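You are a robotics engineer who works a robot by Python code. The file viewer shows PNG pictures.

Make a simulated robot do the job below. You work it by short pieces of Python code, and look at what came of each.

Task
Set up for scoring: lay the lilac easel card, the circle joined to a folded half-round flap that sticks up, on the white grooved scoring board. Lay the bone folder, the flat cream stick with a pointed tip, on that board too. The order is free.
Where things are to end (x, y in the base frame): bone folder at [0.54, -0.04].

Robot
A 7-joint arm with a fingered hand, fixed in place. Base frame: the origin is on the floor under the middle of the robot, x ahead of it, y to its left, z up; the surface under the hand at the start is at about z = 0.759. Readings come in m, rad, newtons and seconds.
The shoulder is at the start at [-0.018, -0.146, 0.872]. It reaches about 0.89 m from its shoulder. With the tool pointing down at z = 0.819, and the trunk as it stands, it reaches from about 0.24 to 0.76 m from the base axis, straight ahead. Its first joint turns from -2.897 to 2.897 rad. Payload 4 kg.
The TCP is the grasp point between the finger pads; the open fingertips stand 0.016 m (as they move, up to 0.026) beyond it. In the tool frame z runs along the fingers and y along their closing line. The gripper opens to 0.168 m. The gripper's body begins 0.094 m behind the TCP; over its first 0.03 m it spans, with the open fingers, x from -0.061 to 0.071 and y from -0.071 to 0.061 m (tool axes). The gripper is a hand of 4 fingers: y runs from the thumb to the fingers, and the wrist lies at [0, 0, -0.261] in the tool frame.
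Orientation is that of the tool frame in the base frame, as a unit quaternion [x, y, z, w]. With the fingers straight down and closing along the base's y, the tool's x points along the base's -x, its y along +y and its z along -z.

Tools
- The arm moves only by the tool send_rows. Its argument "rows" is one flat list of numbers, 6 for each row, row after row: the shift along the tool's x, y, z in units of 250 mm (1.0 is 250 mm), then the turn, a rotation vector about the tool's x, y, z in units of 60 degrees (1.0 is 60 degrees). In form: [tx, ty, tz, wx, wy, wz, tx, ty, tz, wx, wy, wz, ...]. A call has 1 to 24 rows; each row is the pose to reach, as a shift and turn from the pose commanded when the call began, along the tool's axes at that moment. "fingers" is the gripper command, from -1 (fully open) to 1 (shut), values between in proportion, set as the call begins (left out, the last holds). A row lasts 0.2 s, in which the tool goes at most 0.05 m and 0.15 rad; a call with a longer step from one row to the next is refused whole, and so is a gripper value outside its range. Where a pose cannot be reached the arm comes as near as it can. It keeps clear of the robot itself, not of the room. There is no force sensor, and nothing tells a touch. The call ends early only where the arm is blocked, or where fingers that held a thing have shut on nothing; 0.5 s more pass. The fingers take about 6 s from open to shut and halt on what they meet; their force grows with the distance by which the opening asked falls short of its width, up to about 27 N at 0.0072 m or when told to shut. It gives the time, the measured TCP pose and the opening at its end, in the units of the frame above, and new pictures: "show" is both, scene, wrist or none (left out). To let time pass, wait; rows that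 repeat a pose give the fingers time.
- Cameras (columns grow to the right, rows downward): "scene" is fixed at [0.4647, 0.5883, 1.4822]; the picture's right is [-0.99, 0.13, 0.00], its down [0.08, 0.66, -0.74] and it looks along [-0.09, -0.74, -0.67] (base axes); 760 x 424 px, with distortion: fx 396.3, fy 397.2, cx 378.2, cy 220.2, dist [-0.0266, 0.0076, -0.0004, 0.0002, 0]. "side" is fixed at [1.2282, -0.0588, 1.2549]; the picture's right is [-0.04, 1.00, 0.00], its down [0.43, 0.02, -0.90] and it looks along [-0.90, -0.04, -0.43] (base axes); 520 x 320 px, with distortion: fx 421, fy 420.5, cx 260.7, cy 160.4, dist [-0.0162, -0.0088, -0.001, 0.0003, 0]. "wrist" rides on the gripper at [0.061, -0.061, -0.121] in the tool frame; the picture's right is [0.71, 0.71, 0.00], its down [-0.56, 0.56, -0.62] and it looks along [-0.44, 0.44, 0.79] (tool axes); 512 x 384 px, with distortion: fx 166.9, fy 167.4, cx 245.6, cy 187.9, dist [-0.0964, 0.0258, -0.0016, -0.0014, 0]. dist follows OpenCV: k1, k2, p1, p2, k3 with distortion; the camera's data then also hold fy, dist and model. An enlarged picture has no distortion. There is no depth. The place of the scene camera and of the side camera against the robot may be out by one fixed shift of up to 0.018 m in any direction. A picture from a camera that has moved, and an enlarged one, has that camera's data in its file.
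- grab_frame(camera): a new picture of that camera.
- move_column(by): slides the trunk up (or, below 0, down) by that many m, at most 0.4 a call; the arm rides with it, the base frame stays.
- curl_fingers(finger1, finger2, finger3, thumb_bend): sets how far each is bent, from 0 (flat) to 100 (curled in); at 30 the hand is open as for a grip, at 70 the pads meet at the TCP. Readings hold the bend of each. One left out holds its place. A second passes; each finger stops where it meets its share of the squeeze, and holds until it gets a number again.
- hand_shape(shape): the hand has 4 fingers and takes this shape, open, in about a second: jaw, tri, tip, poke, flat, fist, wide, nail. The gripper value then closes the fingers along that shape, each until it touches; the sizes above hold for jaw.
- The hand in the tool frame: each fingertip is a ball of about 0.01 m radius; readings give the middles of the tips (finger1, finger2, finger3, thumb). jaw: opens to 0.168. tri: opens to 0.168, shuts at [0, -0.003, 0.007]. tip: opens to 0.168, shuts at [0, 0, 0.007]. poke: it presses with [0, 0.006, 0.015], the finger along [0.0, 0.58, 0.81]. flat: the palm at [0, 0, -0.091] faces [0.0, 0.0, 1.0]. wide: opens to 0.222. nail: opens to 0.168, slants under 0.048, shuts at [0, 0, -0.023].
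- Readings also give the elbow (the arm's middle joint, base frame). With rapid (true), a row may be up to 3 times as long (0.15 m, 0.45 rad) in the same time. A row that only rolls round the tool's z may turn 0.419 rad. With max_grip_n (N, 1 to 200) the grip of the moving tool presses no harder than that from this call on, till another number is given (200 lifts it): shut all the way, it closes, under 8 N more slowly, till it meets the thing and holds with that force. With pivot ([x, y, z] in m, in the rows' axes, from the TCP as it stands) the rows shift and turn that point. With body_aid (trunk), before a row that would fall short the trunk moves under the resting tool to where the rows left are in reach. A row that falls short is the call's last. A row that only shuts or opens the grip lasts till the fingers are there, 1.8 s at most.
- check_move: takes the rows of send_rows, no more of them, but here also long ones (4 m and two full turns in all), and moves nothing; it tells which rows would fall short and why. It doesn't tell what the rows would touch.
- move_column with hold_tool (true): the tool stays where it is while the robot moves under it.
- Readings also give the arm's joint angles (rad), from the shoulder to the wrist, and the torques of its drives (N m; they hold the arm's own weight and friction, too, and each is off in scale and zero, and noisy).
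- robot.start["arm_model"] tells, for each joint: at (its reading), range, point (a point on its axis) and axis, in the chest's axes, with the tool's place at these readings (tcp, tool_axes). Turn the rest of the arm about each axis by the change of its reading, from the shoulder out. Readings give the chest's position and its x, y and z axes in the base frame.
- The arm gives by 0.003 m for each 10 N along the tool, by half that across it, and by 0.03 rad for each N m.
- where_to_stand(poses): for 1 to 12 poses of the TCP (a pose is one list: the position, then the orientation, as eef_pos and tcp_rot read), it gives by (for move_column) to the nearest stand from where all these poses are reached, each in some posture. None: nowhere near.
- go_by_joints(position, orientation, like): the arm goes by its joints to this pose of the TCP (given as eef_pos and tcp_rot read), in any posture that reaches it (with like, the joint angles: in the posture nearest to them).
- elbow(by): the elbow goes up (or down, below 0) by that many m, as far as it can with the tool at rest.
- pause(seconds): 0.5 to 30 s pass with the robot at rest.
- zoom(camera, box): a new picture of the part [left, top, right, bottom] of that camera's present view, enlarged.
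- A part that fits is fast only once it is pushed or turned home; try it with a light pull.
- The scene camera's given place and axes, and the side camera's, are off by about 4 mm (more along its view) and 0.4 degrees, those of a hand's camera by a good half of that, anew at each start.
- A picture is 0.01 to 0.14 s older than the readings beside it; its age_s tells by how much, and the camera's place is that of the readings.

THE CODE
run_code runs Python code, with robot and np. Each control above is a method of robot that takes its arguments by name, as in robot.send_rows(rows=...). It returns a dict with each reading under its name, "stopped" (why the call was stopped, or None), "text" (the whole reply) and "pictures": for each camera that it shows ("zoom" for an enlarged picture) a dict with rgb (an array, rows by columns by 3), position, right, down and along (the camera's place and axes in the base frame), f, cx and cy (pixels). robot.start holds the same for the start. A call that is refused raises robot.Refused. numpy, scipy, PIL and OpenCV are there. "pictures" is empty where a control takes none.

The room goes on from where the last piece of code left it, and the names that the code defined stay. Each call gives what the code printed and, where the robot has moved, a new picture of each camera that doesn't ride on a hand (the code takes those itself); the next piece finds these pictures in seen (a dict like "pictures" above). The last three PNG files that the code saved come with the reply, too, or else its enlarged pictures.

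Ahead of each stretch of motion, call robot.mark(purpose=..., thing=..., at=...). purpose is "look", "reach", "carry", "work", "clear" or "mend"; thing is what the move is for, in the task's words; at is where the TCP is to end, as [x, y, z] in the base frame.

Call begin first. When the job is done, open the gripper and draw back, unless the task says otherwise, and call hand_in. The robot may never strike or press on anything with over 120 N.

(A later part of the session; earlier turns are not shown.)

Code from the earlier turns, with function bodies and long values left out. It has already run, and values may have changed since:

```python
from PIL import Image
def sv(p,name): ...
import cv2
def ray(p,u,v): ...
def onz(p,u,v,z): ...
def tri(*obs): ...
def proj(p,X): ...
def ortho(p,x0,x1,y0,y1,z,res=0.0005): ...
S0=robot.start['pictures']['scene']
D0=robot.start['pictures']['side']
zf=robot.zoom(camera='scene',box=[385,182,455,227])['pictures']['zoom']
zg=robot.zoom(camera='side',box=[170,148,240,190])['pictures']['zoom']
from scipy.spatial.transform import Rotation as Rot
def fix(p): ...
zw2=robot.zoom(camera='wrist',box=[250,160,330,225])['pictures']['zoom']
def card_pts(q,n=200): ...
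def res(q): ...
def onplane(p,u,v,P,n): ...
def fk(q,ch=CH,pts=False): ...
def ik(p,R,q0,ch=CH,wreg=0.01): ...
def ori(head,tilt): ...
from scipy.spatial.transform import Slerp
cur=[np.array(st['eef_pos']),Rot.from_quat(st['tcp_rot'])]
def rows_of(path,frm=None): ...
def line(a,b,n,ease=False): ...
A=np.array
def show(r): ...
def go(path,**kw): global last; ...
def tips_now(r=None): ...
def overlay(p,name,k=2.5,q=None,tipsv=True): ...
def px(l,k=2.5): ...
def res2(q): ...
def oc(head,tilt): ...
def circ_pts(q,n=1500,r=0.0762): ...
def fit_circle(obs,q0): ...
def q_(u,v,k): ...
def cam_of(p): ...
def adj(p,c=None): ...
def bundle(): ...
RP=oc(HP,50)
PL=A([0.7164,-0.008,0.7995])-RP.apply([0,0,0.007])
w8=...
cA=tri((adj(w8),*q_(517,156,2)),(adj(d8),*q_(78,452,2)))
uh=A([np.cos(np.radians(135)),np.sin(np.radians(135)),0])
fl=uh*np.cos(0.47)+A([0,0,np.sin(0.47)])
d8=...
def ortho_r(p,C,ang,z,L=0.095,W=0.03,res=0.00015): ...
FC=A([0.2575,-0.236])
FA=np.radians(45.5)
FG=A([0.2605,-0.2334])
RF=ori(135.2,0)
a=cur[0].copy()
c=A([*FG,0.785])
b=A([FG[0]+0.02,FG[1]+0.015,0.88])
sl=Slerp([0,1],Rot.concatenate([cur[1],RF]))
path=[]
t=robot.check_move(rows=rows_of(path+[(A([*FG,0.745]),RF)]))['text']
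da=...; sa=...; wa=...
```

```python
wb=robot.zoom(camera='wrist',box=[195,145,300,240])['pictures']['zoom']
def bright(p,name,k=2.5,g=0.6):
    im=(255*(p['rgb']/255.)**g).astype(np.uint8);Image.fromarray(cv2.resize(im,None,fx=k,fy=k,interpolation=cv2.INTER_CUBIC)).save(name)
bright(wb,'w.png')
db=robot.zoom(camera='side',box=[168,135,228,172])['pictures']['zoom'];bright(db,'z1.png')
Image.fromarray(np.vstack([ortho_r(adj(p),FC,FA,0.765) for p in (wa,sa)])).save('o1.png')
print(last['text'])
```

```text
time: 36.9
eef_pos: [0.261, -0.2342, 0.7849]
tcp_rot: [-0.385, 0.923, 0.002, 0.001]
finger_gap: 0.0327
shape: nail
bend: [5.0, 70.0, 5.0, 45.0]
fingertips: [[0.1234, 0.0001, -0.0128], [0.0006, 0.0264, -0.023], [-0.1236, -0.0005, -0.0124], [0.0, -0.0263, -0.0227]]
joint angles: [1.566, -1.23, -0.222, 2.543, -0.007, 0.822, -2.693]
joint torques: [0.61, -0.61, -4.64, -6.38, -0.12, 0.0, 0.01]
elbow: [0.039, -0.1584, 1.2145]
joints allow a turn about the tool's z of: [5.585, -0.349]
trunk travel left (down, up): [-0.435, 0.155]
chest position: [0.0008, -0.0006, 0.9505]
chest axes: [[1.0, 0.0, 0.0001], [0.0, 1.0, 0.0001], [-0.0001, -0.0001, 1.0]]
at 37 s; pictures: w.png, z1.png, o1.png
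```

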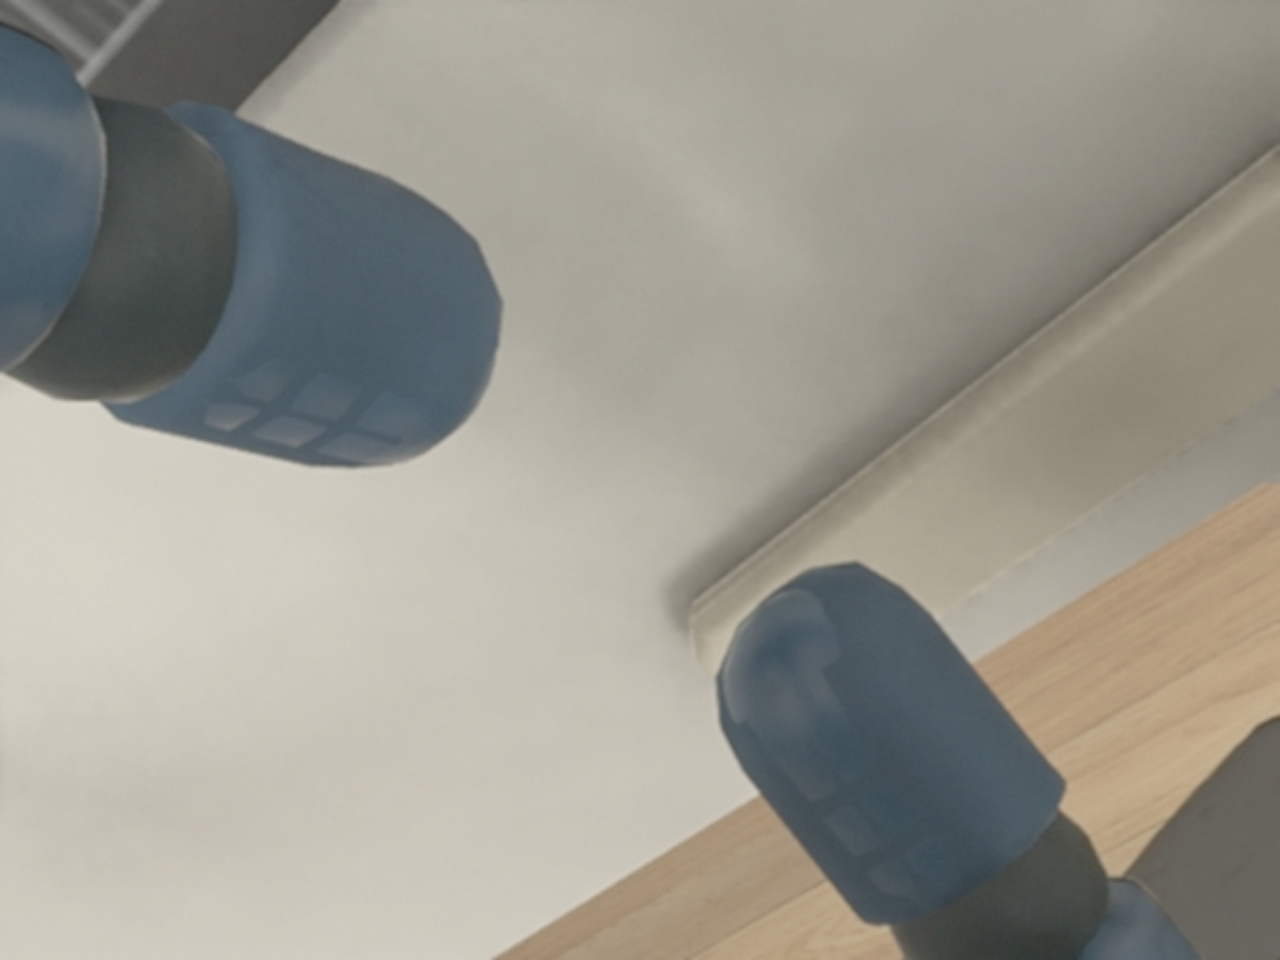

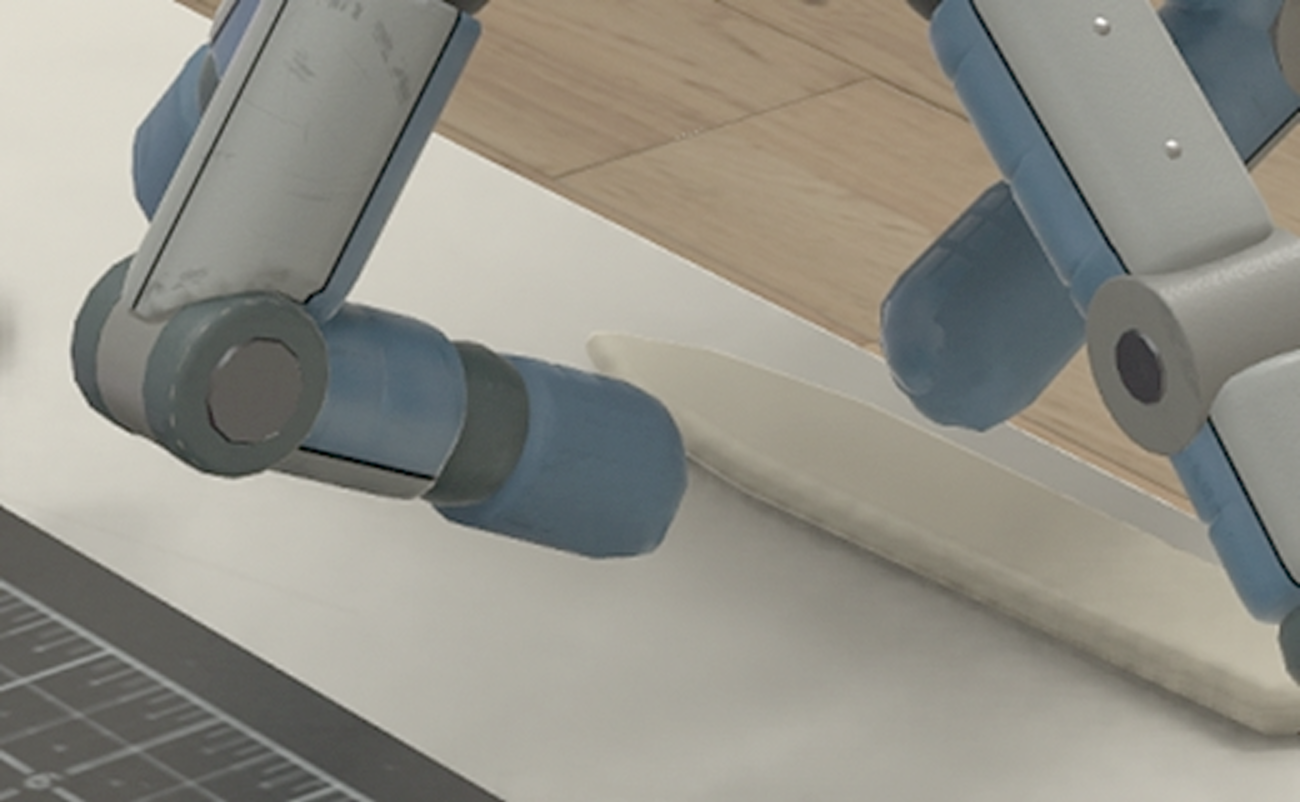

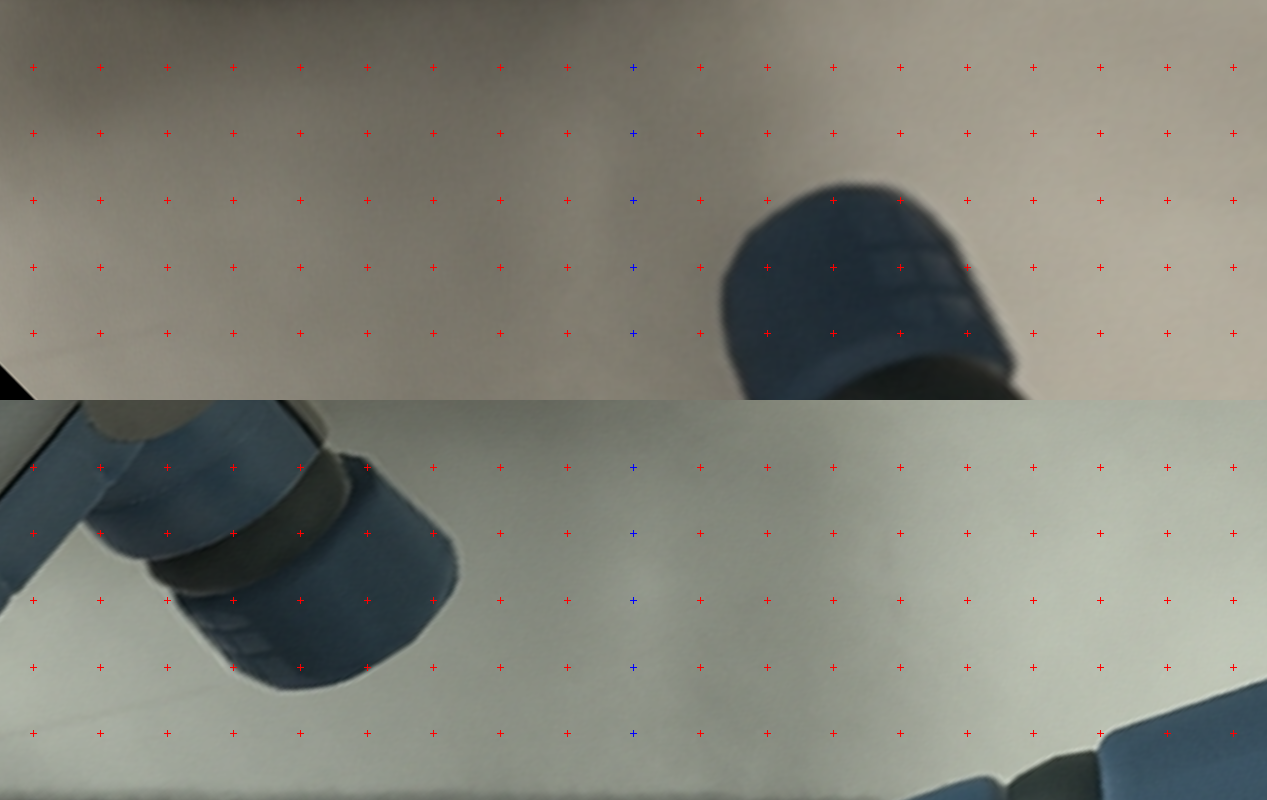

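```python
Image.fromarray(np.vstack([ortho_r(adj(p),FC+0.035*A([-np.sin(FA),np.cos(FA)]),FA,0.765,L=0.12,W=0.05,res=0.0002) for p in (wa,sa,da)])).save('o1.png')
Image.fromarray(np.hstack([ortho(adj(p),0.1,0.4,-0.36,-0.08,0.759,0.0004) for p in (zf,sa)])).save('o2.png')
for i,(p,R) in enumerate(path): print(i,round(0.2*(i+1),1),p)
```

```text
0 0.2 [ 0.5458 -0.0396  0.8989]
1 0.4 [ 0.5289 -0.0509  0.8975]
2 0.6 [ 0.51   -0.0637  0.8956]
3 0.8 [ 0.4895 -0.0775  0.8933]
4 1.0 [ 0.4681 -0.092   0.8904]
5 1.2 [ 0.4462 -0.1068  0.887 ]
6 1.4 [ 0.4243 -0.1216  0.883 ]
7 1.6 [ 0.403  -0.136   0.8784]
8 1.8 [ 0.3825 -0.1499  0.8733]
9 2.0 [ 0.3632 -0.163   0.8675]
10 2.2 [ 0.3454 -0.175   0.8613]
11 2.4 [ 0.3292 -0.186   0.8545]
12 2.6 [ 0.3149 -0.1958  0.8473]
13 2.8 [ 0.3024 -0.2043  0.8398]
14 3.0 [ 0.2918 -0.2116  0.8321]
15 3.2 [ 0.2831 -0.2176  0.8244]
16 3.4 [ 0.276  -0.2224  0.8167]
17 3.6 [ 0.2706 -0.2262  0.8092]
18 3.8 [ 0.2665 -0.2291  0.8021]
19 4.0 [ 0.2636 -0.2311  0.7956]
20 4.2 [ 0.2617 -0.2325  0.7898]
21 4.4 [ 0.2605 -0.2334  0.785 ]
at 37 s; pictures: o1.png, o2.png
```

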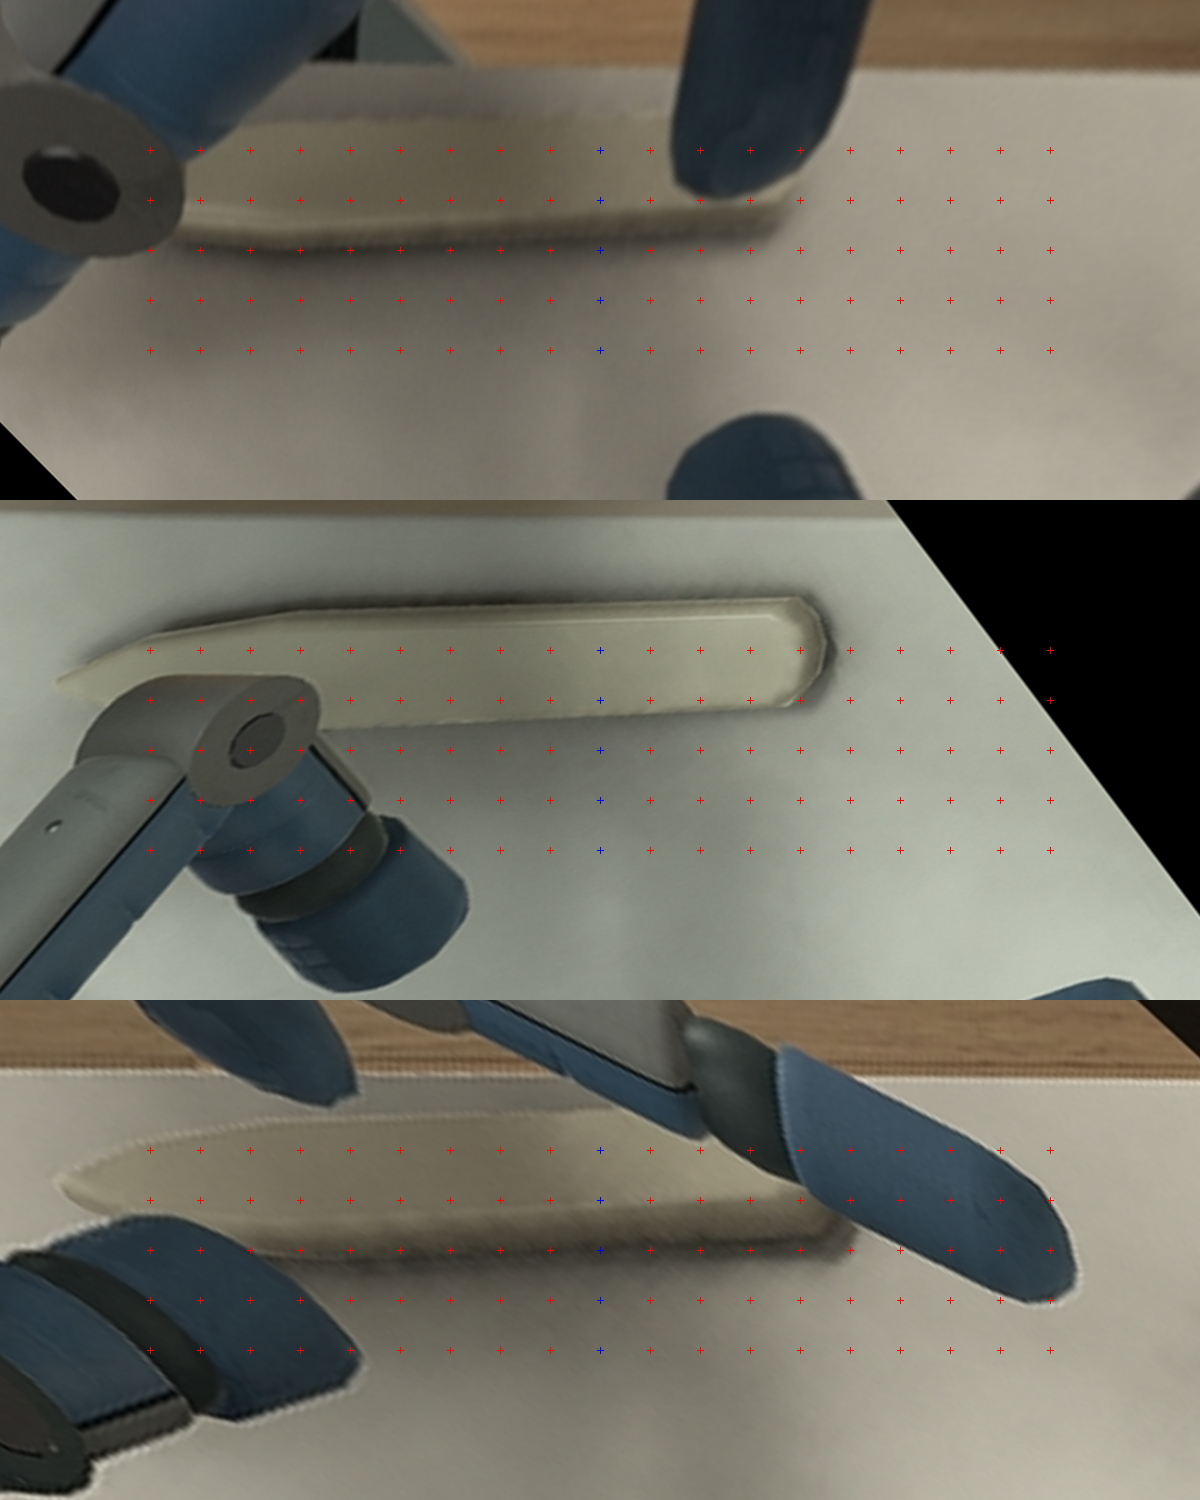

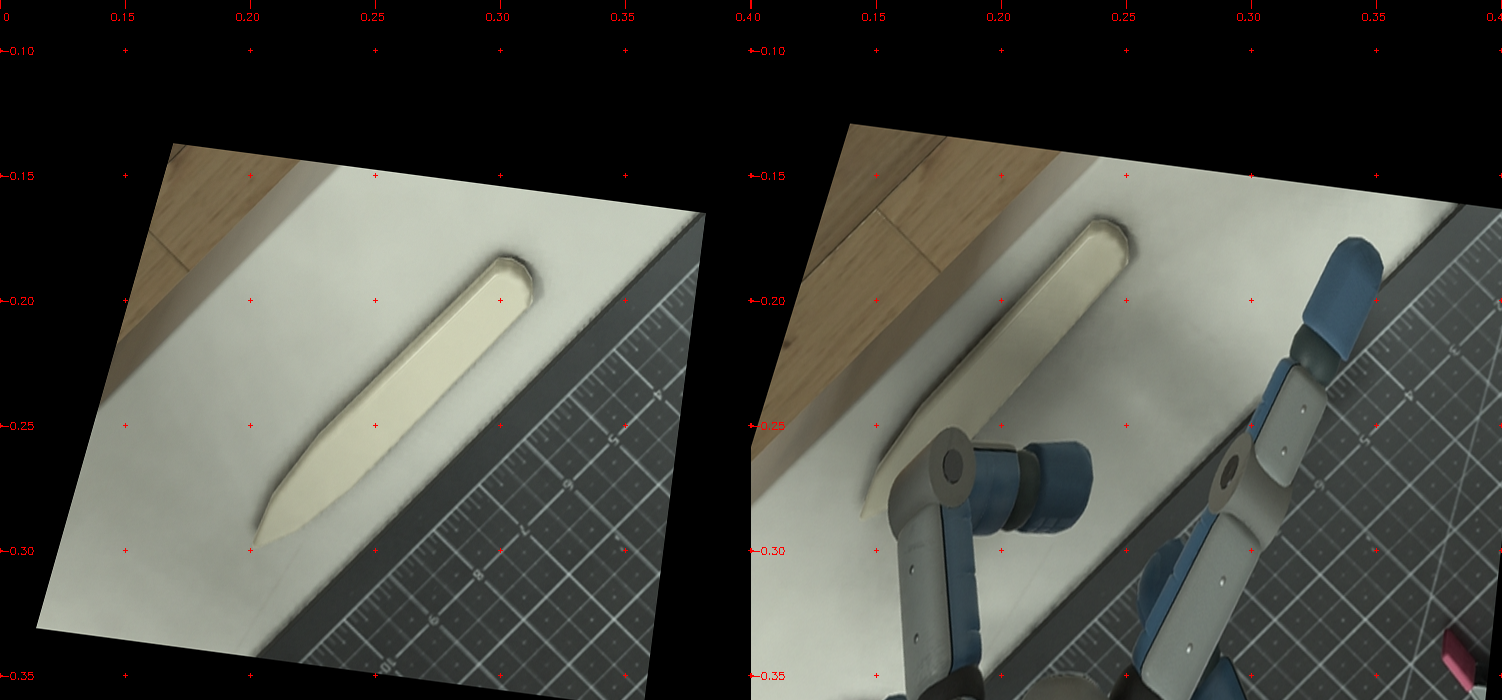

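```python
FG=A([0.2022,-0.2195]);FA=np.radians(47.3);RF=ori(137.3,0)
a=cur[0].copy();c=A([*FG,0.82]);b=A([a[0]-0.015,a[1]+0.004,0.815]);sl=Slerp([0,1],Rot.concatenate([cur[1],RF]))
path=[((1-e)**2*a+2*e*(1-e)*b+e*e*c,sl(e)) for e in np.arange(1,7)/6]
rest=[(A([*FG,0.773]),RF),(A([*FG,0.80]),RF),(A([0.37,-0.14,0.815]),ori(92,0)),(A([0.54,-0.04,0.81]),ori(45,0)),(A([0.54,-0.04,0.783]),ori(45,0))]
print(robot.check_move(rows=rows_of(path+rest))['text'])
print(robot.where_to_stand(poses=[list(rest[0][0])+list(RF.as_quat())])['text'])
```

```text
every row is in reach
fingertips at the last pose, as now bent (base frame): [[0.452, 0.046, 0.797], [0.558, -0.023, 0.807], [0.627, -0.129, 0.797], [0.521, -0.06, 0.807]]
by: 0.0
at 37 s; pictures: scene, side
```

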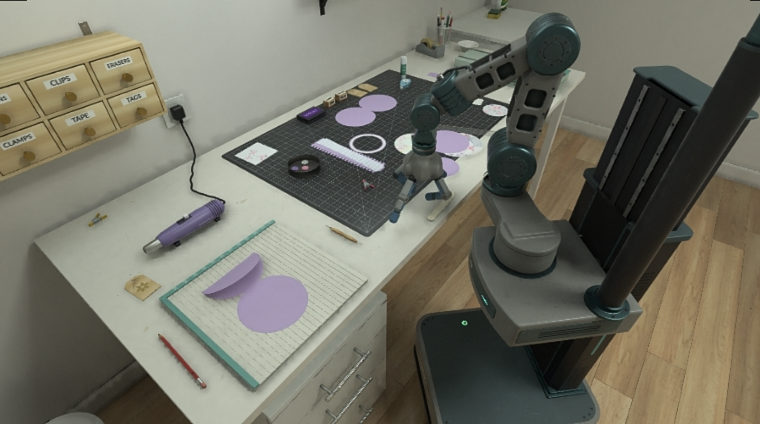

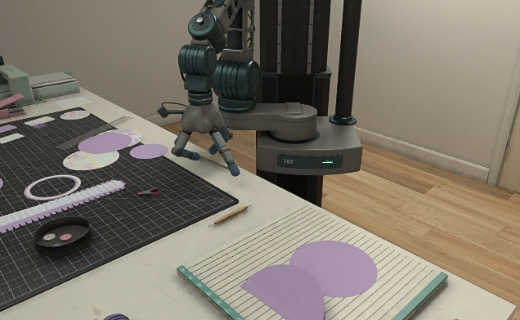

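```python
robot.mark(purpose='mend',thing='bone folder',at=[float(x) for x in c])
r=go(path)
wa=robot.zoom(camera='wrist',box=[200,110,400,270])['pictures']['zoom']
da=robot.zoom(camera='side',box=[175,138,250,185])['pictures']['zoom']
sa=robot.zoom(camera='scene',box=[400,185,480,235])['pictures']['zoom']
Image.fromarray(np.vstack([ortho_r(adj(p),FG,FA,0.765) for p in (wa,sa,da)])).save('o1.png')
sv(robot.zoom(camera='scene',box=[370,100,570,250])['pictures']['zoom'],'z1.png')
```

```text
stopped None
time 38.6
eef_pos [0.2024, -0.2207, 0.8191]
tcp_rot [-0.402, 0.915, -0.002, -0.001]
finger_gap 0.0327
bend [5.0, 70.0, 5.0, 45.0]
fingertips [[0.1234, 0.0001, -0.0128], [0.0006, 0.0264, -0.023], [-0.1236, -0.0005, -0.0124], [0.0, -0.0263, -0.0227]]
joint angles [1.887, -1.576, -0.344, 2.513, 0.005, 0.97, -2.714]
joint torques [0.47, 0.19, -3.62, -7.46, -0.08, 0.11, -0.03]
chest position [-0.0006, -0.0011, 0.9529]
err [ 0.0002 -0.0012 -0.0009] [-0.0045  0.0002  0.0024]
at 39 s; pictures: scene, side, o1.png, z1.png
```

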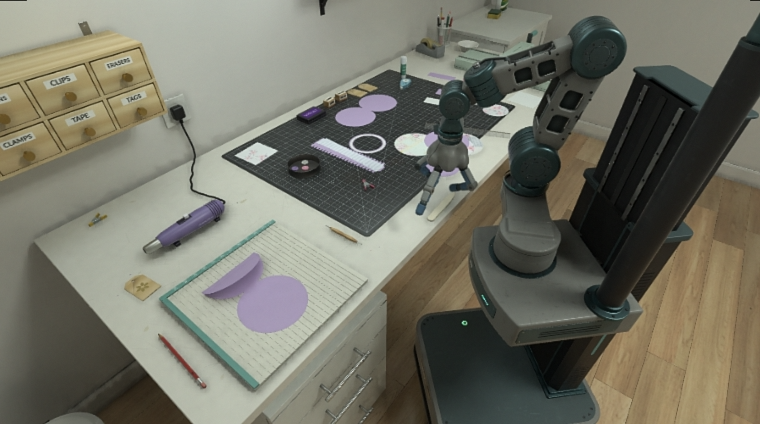

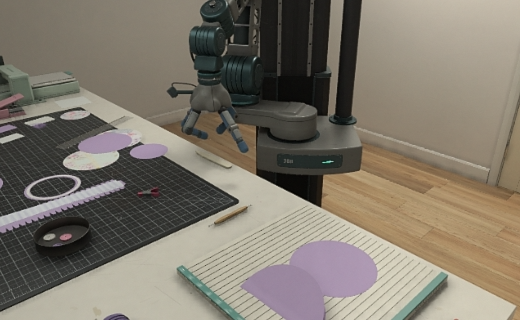

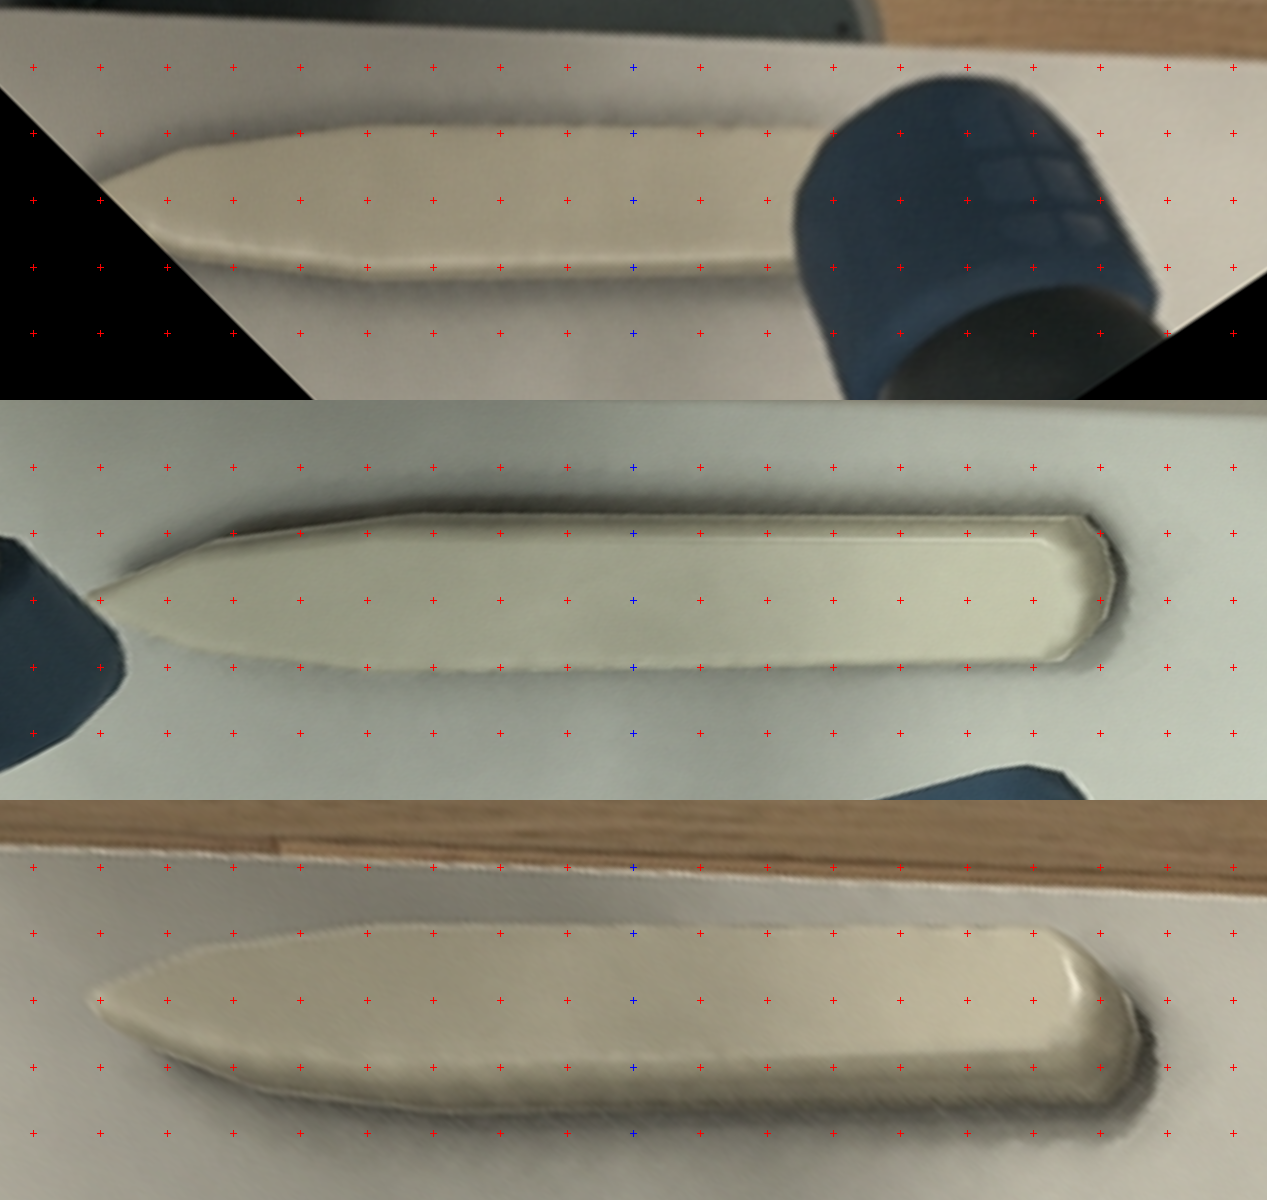

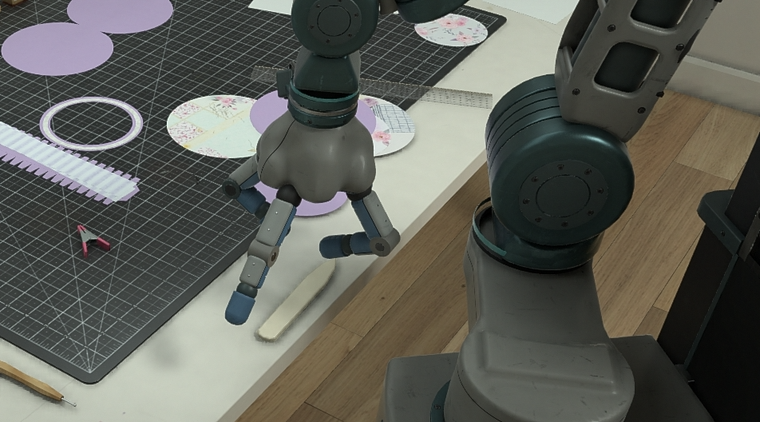

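```python
print(last['text'])
sb=robot.zoom(camera='scene',box=[385,180,485,240])['pictures']['zoom']
db=robot.zoom(camera='side',box=[165,138,260,200])['pictures']['zoom']
wb=robot.zoom(camera='wrist',box=[150,70,400,270])['pictures']['zoom']
aa=A([np.cos(np.pi/4),np.sin(np.pi/4),0]);bb=A([-aa[1],aa[0],0])
from scipy.ndimage import gaussian_filter1d
def edge(p,z,t0,t1,s0,s1):
    T=np.arange(t0,t1,0.0001);S=np.linspace(s0,s1,25)
    P=A([*FG,z])+S[:,None,None]*aa+T[None,:,None]*bb
    uv=proj(p,P.reshape(-1,3)).astype(np.float32)
    im=cv2.remap(p['rgb'].astype(np.float32),uv[:,0].reshape(25,-1),uv[:,1].reshape(25,-1),cv2.INTER_LINEAR).mean((0,2))
    g=np.abs(gaussian_filter1d(im,3,order=1));return round(float(T[np.argmax(g)]),4)
for z in (0.756,0.758,0.759,0.760,0.762):
    print(z,'table edge',[edge(adj(p),z,0.02,0.04,-0.03,0.0) for p in (wb,sb,db)],'mat edge',[edge(adj(p),z,-0.095,-0.065,0.02,0.05) for p in (wb,sb,db)])
Image.fromarray(np.vstack([ortho_r(adj(p),FG-0.03*bb[:2],np.pi/4,0.759,L=0.1,W=0.07,res=0.0003) for p in (wb,sb,db)])).save('o1.png')
```

```text
time: 38.6
eef_pos: [0.2024, -0.2207, 0.8191]
tcp_rot: [-0.402, 0.915, -0.002, -0.001]
finger_gap: 0.0327
shape: nail
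bend: [5.0, 70.0, 5.0, 45.0]
fingertips: [[0.1234, 0.0001, -0.0128], [0.0006, 0.0264, -0.023], [-0.1236, -0.0005, -0.0124], [0.0, -0.0263, -0.0227]]
joint angles: [1.887, -1.576, -0.344, 2.513, 0.005, 0.97, -2.714]
joint torques: [0.47, 0.19, -3.62, -7.46, -0.08, 0.11, -0.03]
elbow: [-0.0425, -0.1395, 1.2115]
joints allow a turn about the tool's z of: [5.76, -0.175]
trunk travel left (down, up): [-0.435, 0.155]
chest position: [-0.0006, -0.0011, 0.9529]
chest axes: [[1.0, 0.0, 0.0], [0.0, 1.0, 0.0001], [0.0, -0.0001, 1.0]]
0.756 table edge [0.0294, 0.0263, 0.0314] mat edge [-0.0872, -0.0891, -0.0802]
0.758 table edge [0.0284, 0.0272, 0.0288] mat edge [-0.0869, -0.0877, -0.0824]
0.759 table edge [0.0279, 0.0277, 0.0276] mat edge [-0.0868, -0.0871, -0.0835]
0.76 table edge [0.0274, 0.0282, 0.0263] mat edge [-0.0867, -0.0864, -0.0845]
0.762 table edge [0.0264, 0.0292, 0.0237] mat edge [-0.0865, -0.0851, -0.0867]
at 39 s; pictures: o1.png
```

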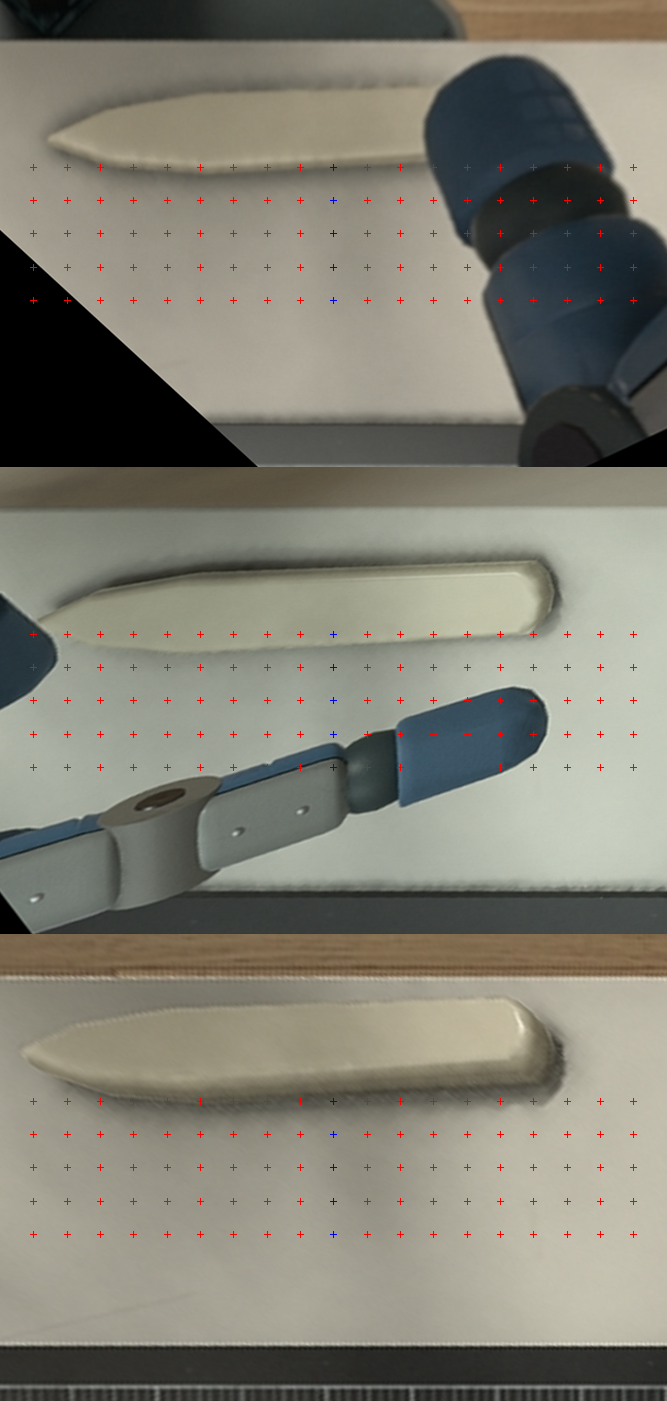

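```python
FG2=FG+0.0007*bb[:2]
robot.mark(purpose='reach',thing='bone folder',at=[float(FG2[0]),float(FG2[1]),0.774])
show(robot.hand_shape(shape='tip'))
r=go(line(cur,(A([*FG2,0.80]),RF),22),fingers=1-2*0.031/0.168,max_grip_n=8)
print(tips_now())
def look3(z=0.765):
    global wa,da,sa
    wa=robot.zoom(camera='wrist',box=[170,90,380,250])['pictures']['zoom']
    da=robot.zoom(camera='side',box=[175,133,250,180])['pictures']['zoom']
    sa=robot.zoom(camera='scene',box=[400,180,480,230])['pictures']['zoom']
    Image.fromarray(np.vstack([ortho_r(adj(p),FG,FA,z) for p in (wa,sa,da)])).save('o1.png')
look3()
```

```text
stopped None
time 39.5
eef_pos [0.2024, -0.2207, 0.8193]
tcp_rot [-0.402, 0.916, -0.001, 0.0]
finger_gap 0.1657
bend [5.0, 32.0, 5.0, 30.0]
fingertips [[0.1234, 0.0001, -0.0128], [0.0002, 0.0889, 0.0082], [-0.1236, -0.0005, -0.0124], [0.0007, -0.0904, 0.0083]]
joint angles [1.887, -1.573, -0.344, 2.512, 0.003, 0.972, -2.716]
joint torques [0.2, -0.22, -3.6, -6.81, -0.02, 0.05, 0.02]
chest position [-0.0007, -0.0011, 0.9528]
stopped None
time 46.1
eef_pos [0.2017, -0.2194, 0.8]
tcp_rot [-0.402, 0.916, -0.002, 0.001]
finger_gap 0.0305
bend [4.0, 63.0, 4.0, 63.0]
fingertips [[0.1234, 0.0001, -0.0128], [0.0, 0.0249, 0.0076], [-0.1236, -0.0005, -0.0124], [0.0003, -0.0259, 0.0072]]
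joint angles [2.042, -1.724, -0.197, 2.457, 0.003, 0.88, -2.717]
joint torques [0.01, -0.35, -5.57, -6.73, -0.03, 0.06, 0.0]
chest position [-0.0006, -0.0011, 0.9529]
err [-0.     -0.0004  0.    ] [-0.0029 -0.0034  0.0016]
[[ 0.118  -0.3101  0.8128]
 [ 0.1834 -0.2026  0.7923]
 [ 0.2857 -0.1287  0.8124]
 [ 0.2206 -0.2372  0.7929]]
at 46 s; pictures: scene, side, o1.png
```

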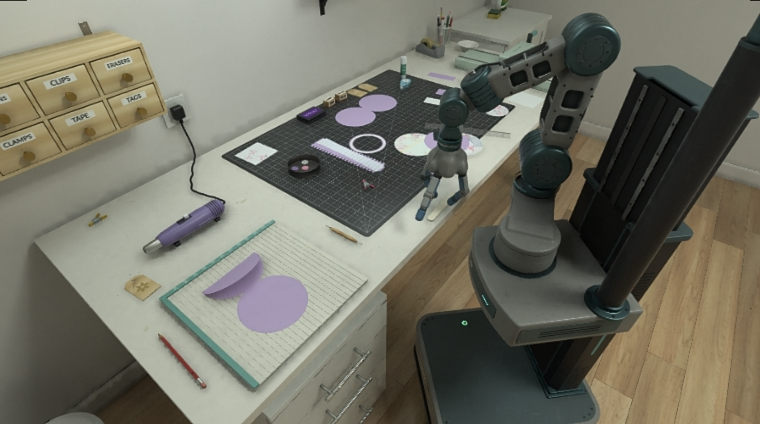

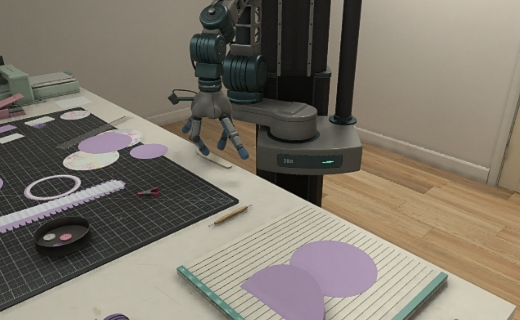

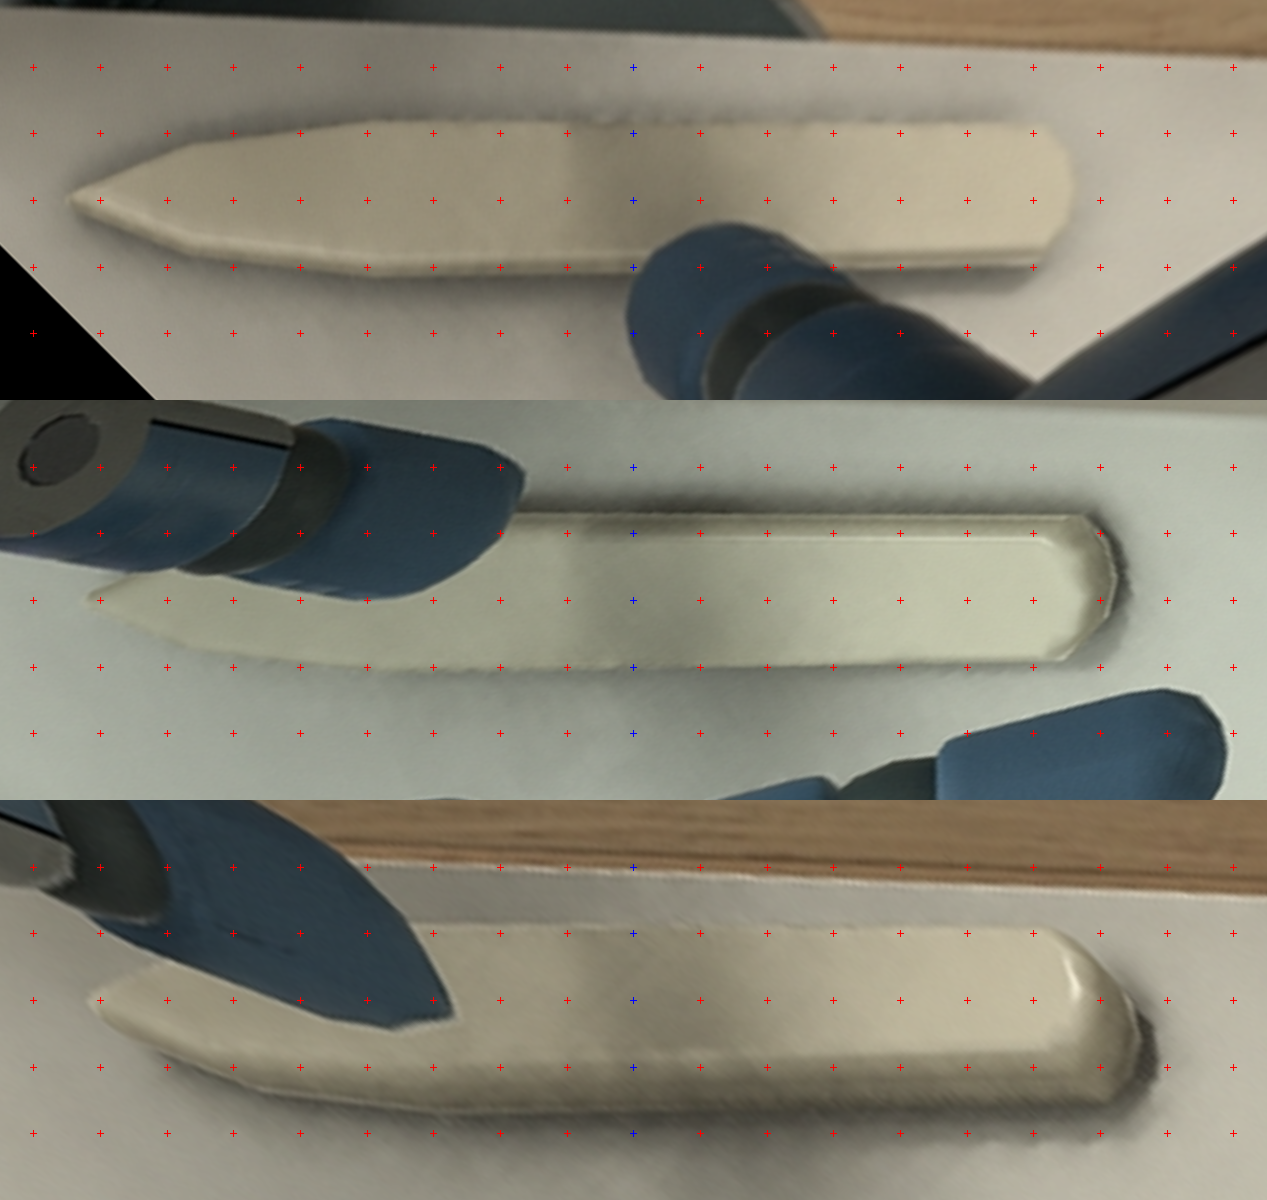

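```python
FG3=FG2-0.001*aa[:2]+0.0005*bb[:2]
r=go([(A([*FG3,z]),RF) for z in (0.793,0.786,0.780,0.777,0.7748)])
print(tips_now())
def pics():
    global wa,da,sa
    P=A(last['eef_pos'])-[0,0,0.008]
    wa=robot.zoom(camera='wrist',box=[170,100,370,250])['pictures']['zoom'];overlay(adj(wa),'w.png',2)
    u,v=proj(adj(D0),P)[0].astype(int).tolist();da=robot.zoom(camera='side',box=[u-43,v-27,u+43,v+27])['pictures']['zoom'];overlay(adj(da),'z1.png',2)
    u,v=proj(adj(S0),P)[0].astype(int).tolist();sa=robot.zoom(camera='scene',box=[u-45,v-26,u+45,v+26])['pictures']['zoom'];overlay(adj(sa),'z2.png',1.5)
pics()
```

```text
stopped None
time 47.5
eef_pos [0.2018, -0.2209, 0.7763]
tcp_rot [-0.402, 0.916, -0.002, 0.001]
finger_gap 0.0318
bend [4.0, 63.0, 4.0, 63.0]
fingertips [[0.1234, 0.0001, -0.0128], [0.0003, 0.0252, 0.0062], [-0.1236, -0.0005, -0.0124], [-0.0006, -0.0245, 0.0072]]
joint angles [2.201, -1.855, -0.037, 2.396, 0.002, 0.778, -2.745]
joint torques [-0.13, -0.48, -5.92, -5.13, -0.02, -0.2, -0.01]
chest position [-0.0008, -0.0009, 0.9525]
err [ 0.0012 -0.0015  0.0015] [-0.0029 -0.0034  0.0016]
[[ 0.1181 -0.3116  0.7891]
 [ 0.1831 -0.2041  0.77  ]
 [ 0.2858 -0.1302  0.7887]
 [ 0.2203 -0.2371  0.7692]]
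at 48 s; pictures: scene, side, w.png, z1.png, z2.png
```

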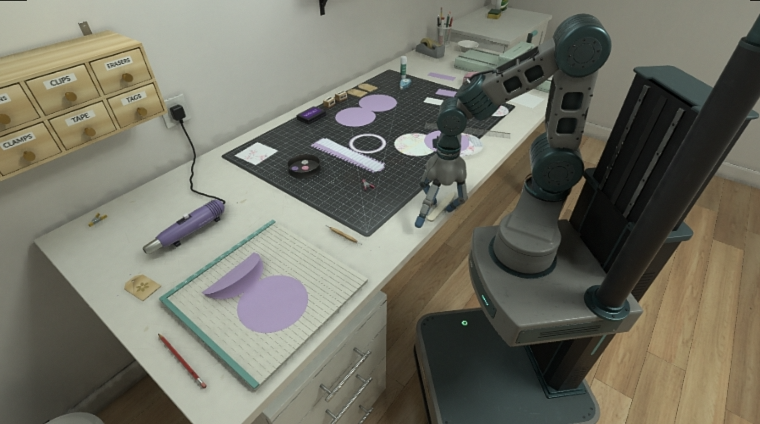

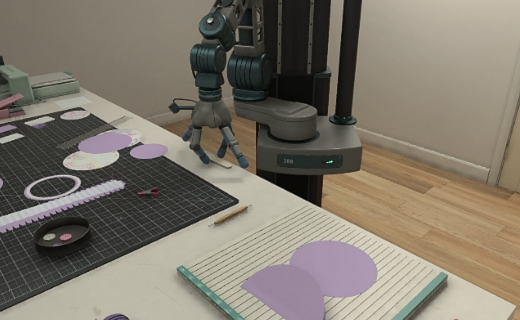

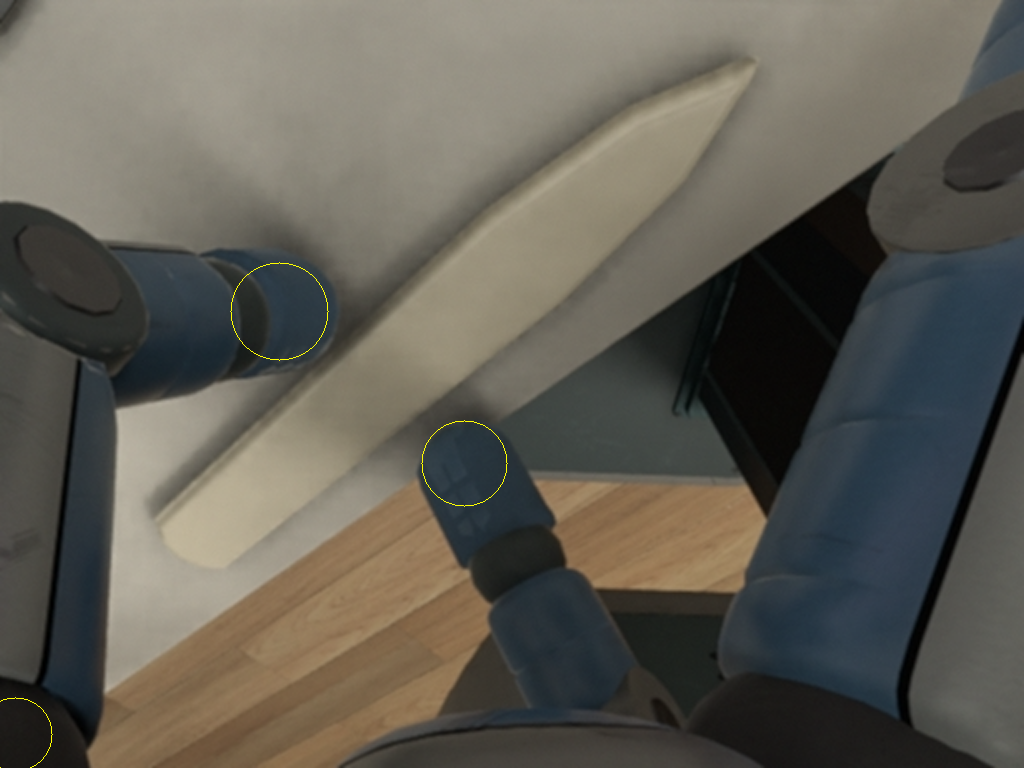

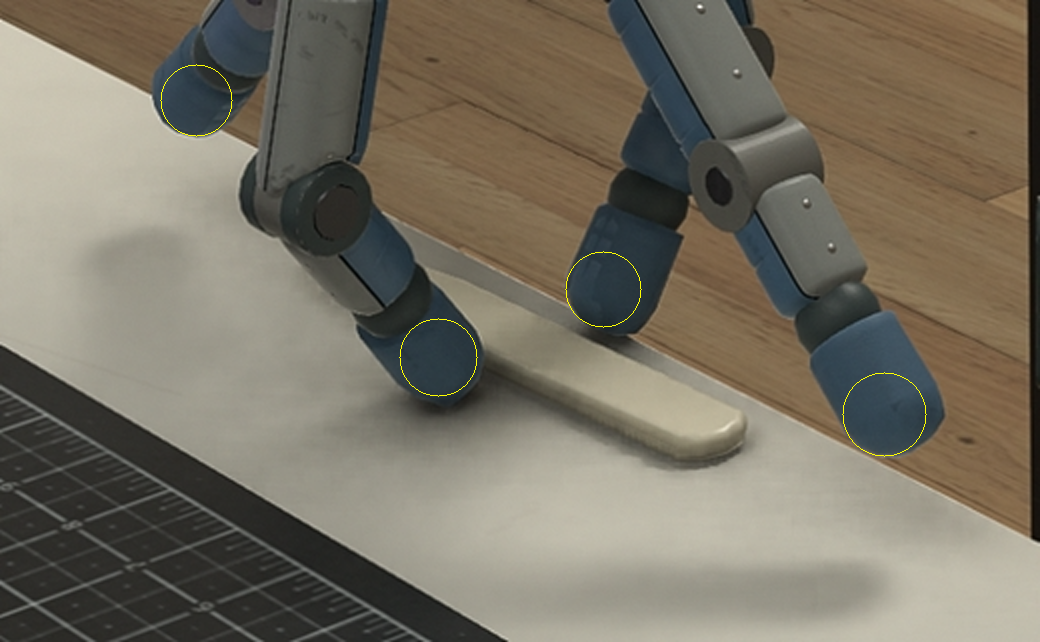

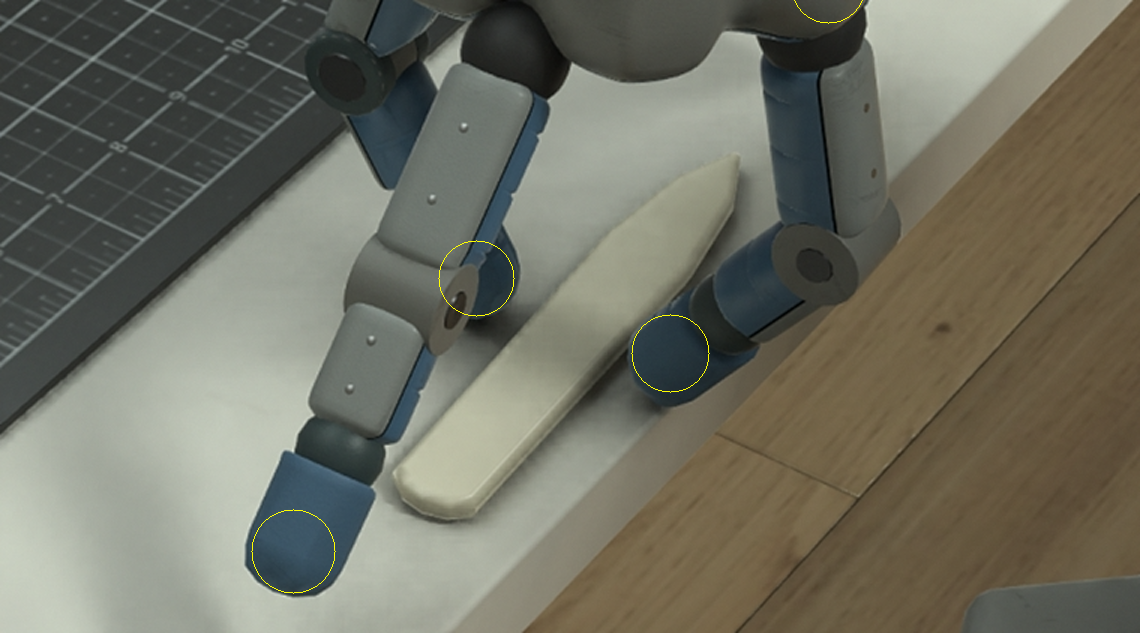

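```python
r=go([(cur[0].copy(),RF)]*2,fingers=1.0,max_grip_n=8)
print(tips_now());pics()
```

```text
stopped None
time 49.2
eef_pos [0.2021, -0.2209, 0.7764]
tcp_rot [-0.402, 0.916, -0.002, 0.001]
finger_gap 0.0165
bend [14.0, 66.0, 16.0, 67.0]
fingertips [[0.1138, 0.0002, -0.0045], [-0.0003, 0.0181, 0.0063], [-0.1111, 0.0004, -0.0027], [-0.0002, -0.0159, 0.0059]]
joint angles [2.201, -1.855, -0.037, 2.396, 0.002, 0.78, -2.745]
joint torques [0.11, -0.16, -5.48, -4.98, -0.03, 0.06, -0.03]
chest position [-0.0008, -0.0009, 0.9524]
err [ 0.0015 -0.0015  0.0016] [-0.0029 -0.0034  0.0016]
[[ 0.1249 -0.3045  0.7809]
 [ 0.189  -0.2084  0.77  ]
 [ 0.277  -0.1389  0.7791]
 [ 0.214  -0.2315  0.7706]]
at 49 s; pictures: scene, side, w.png, z1.png, z2.png
```

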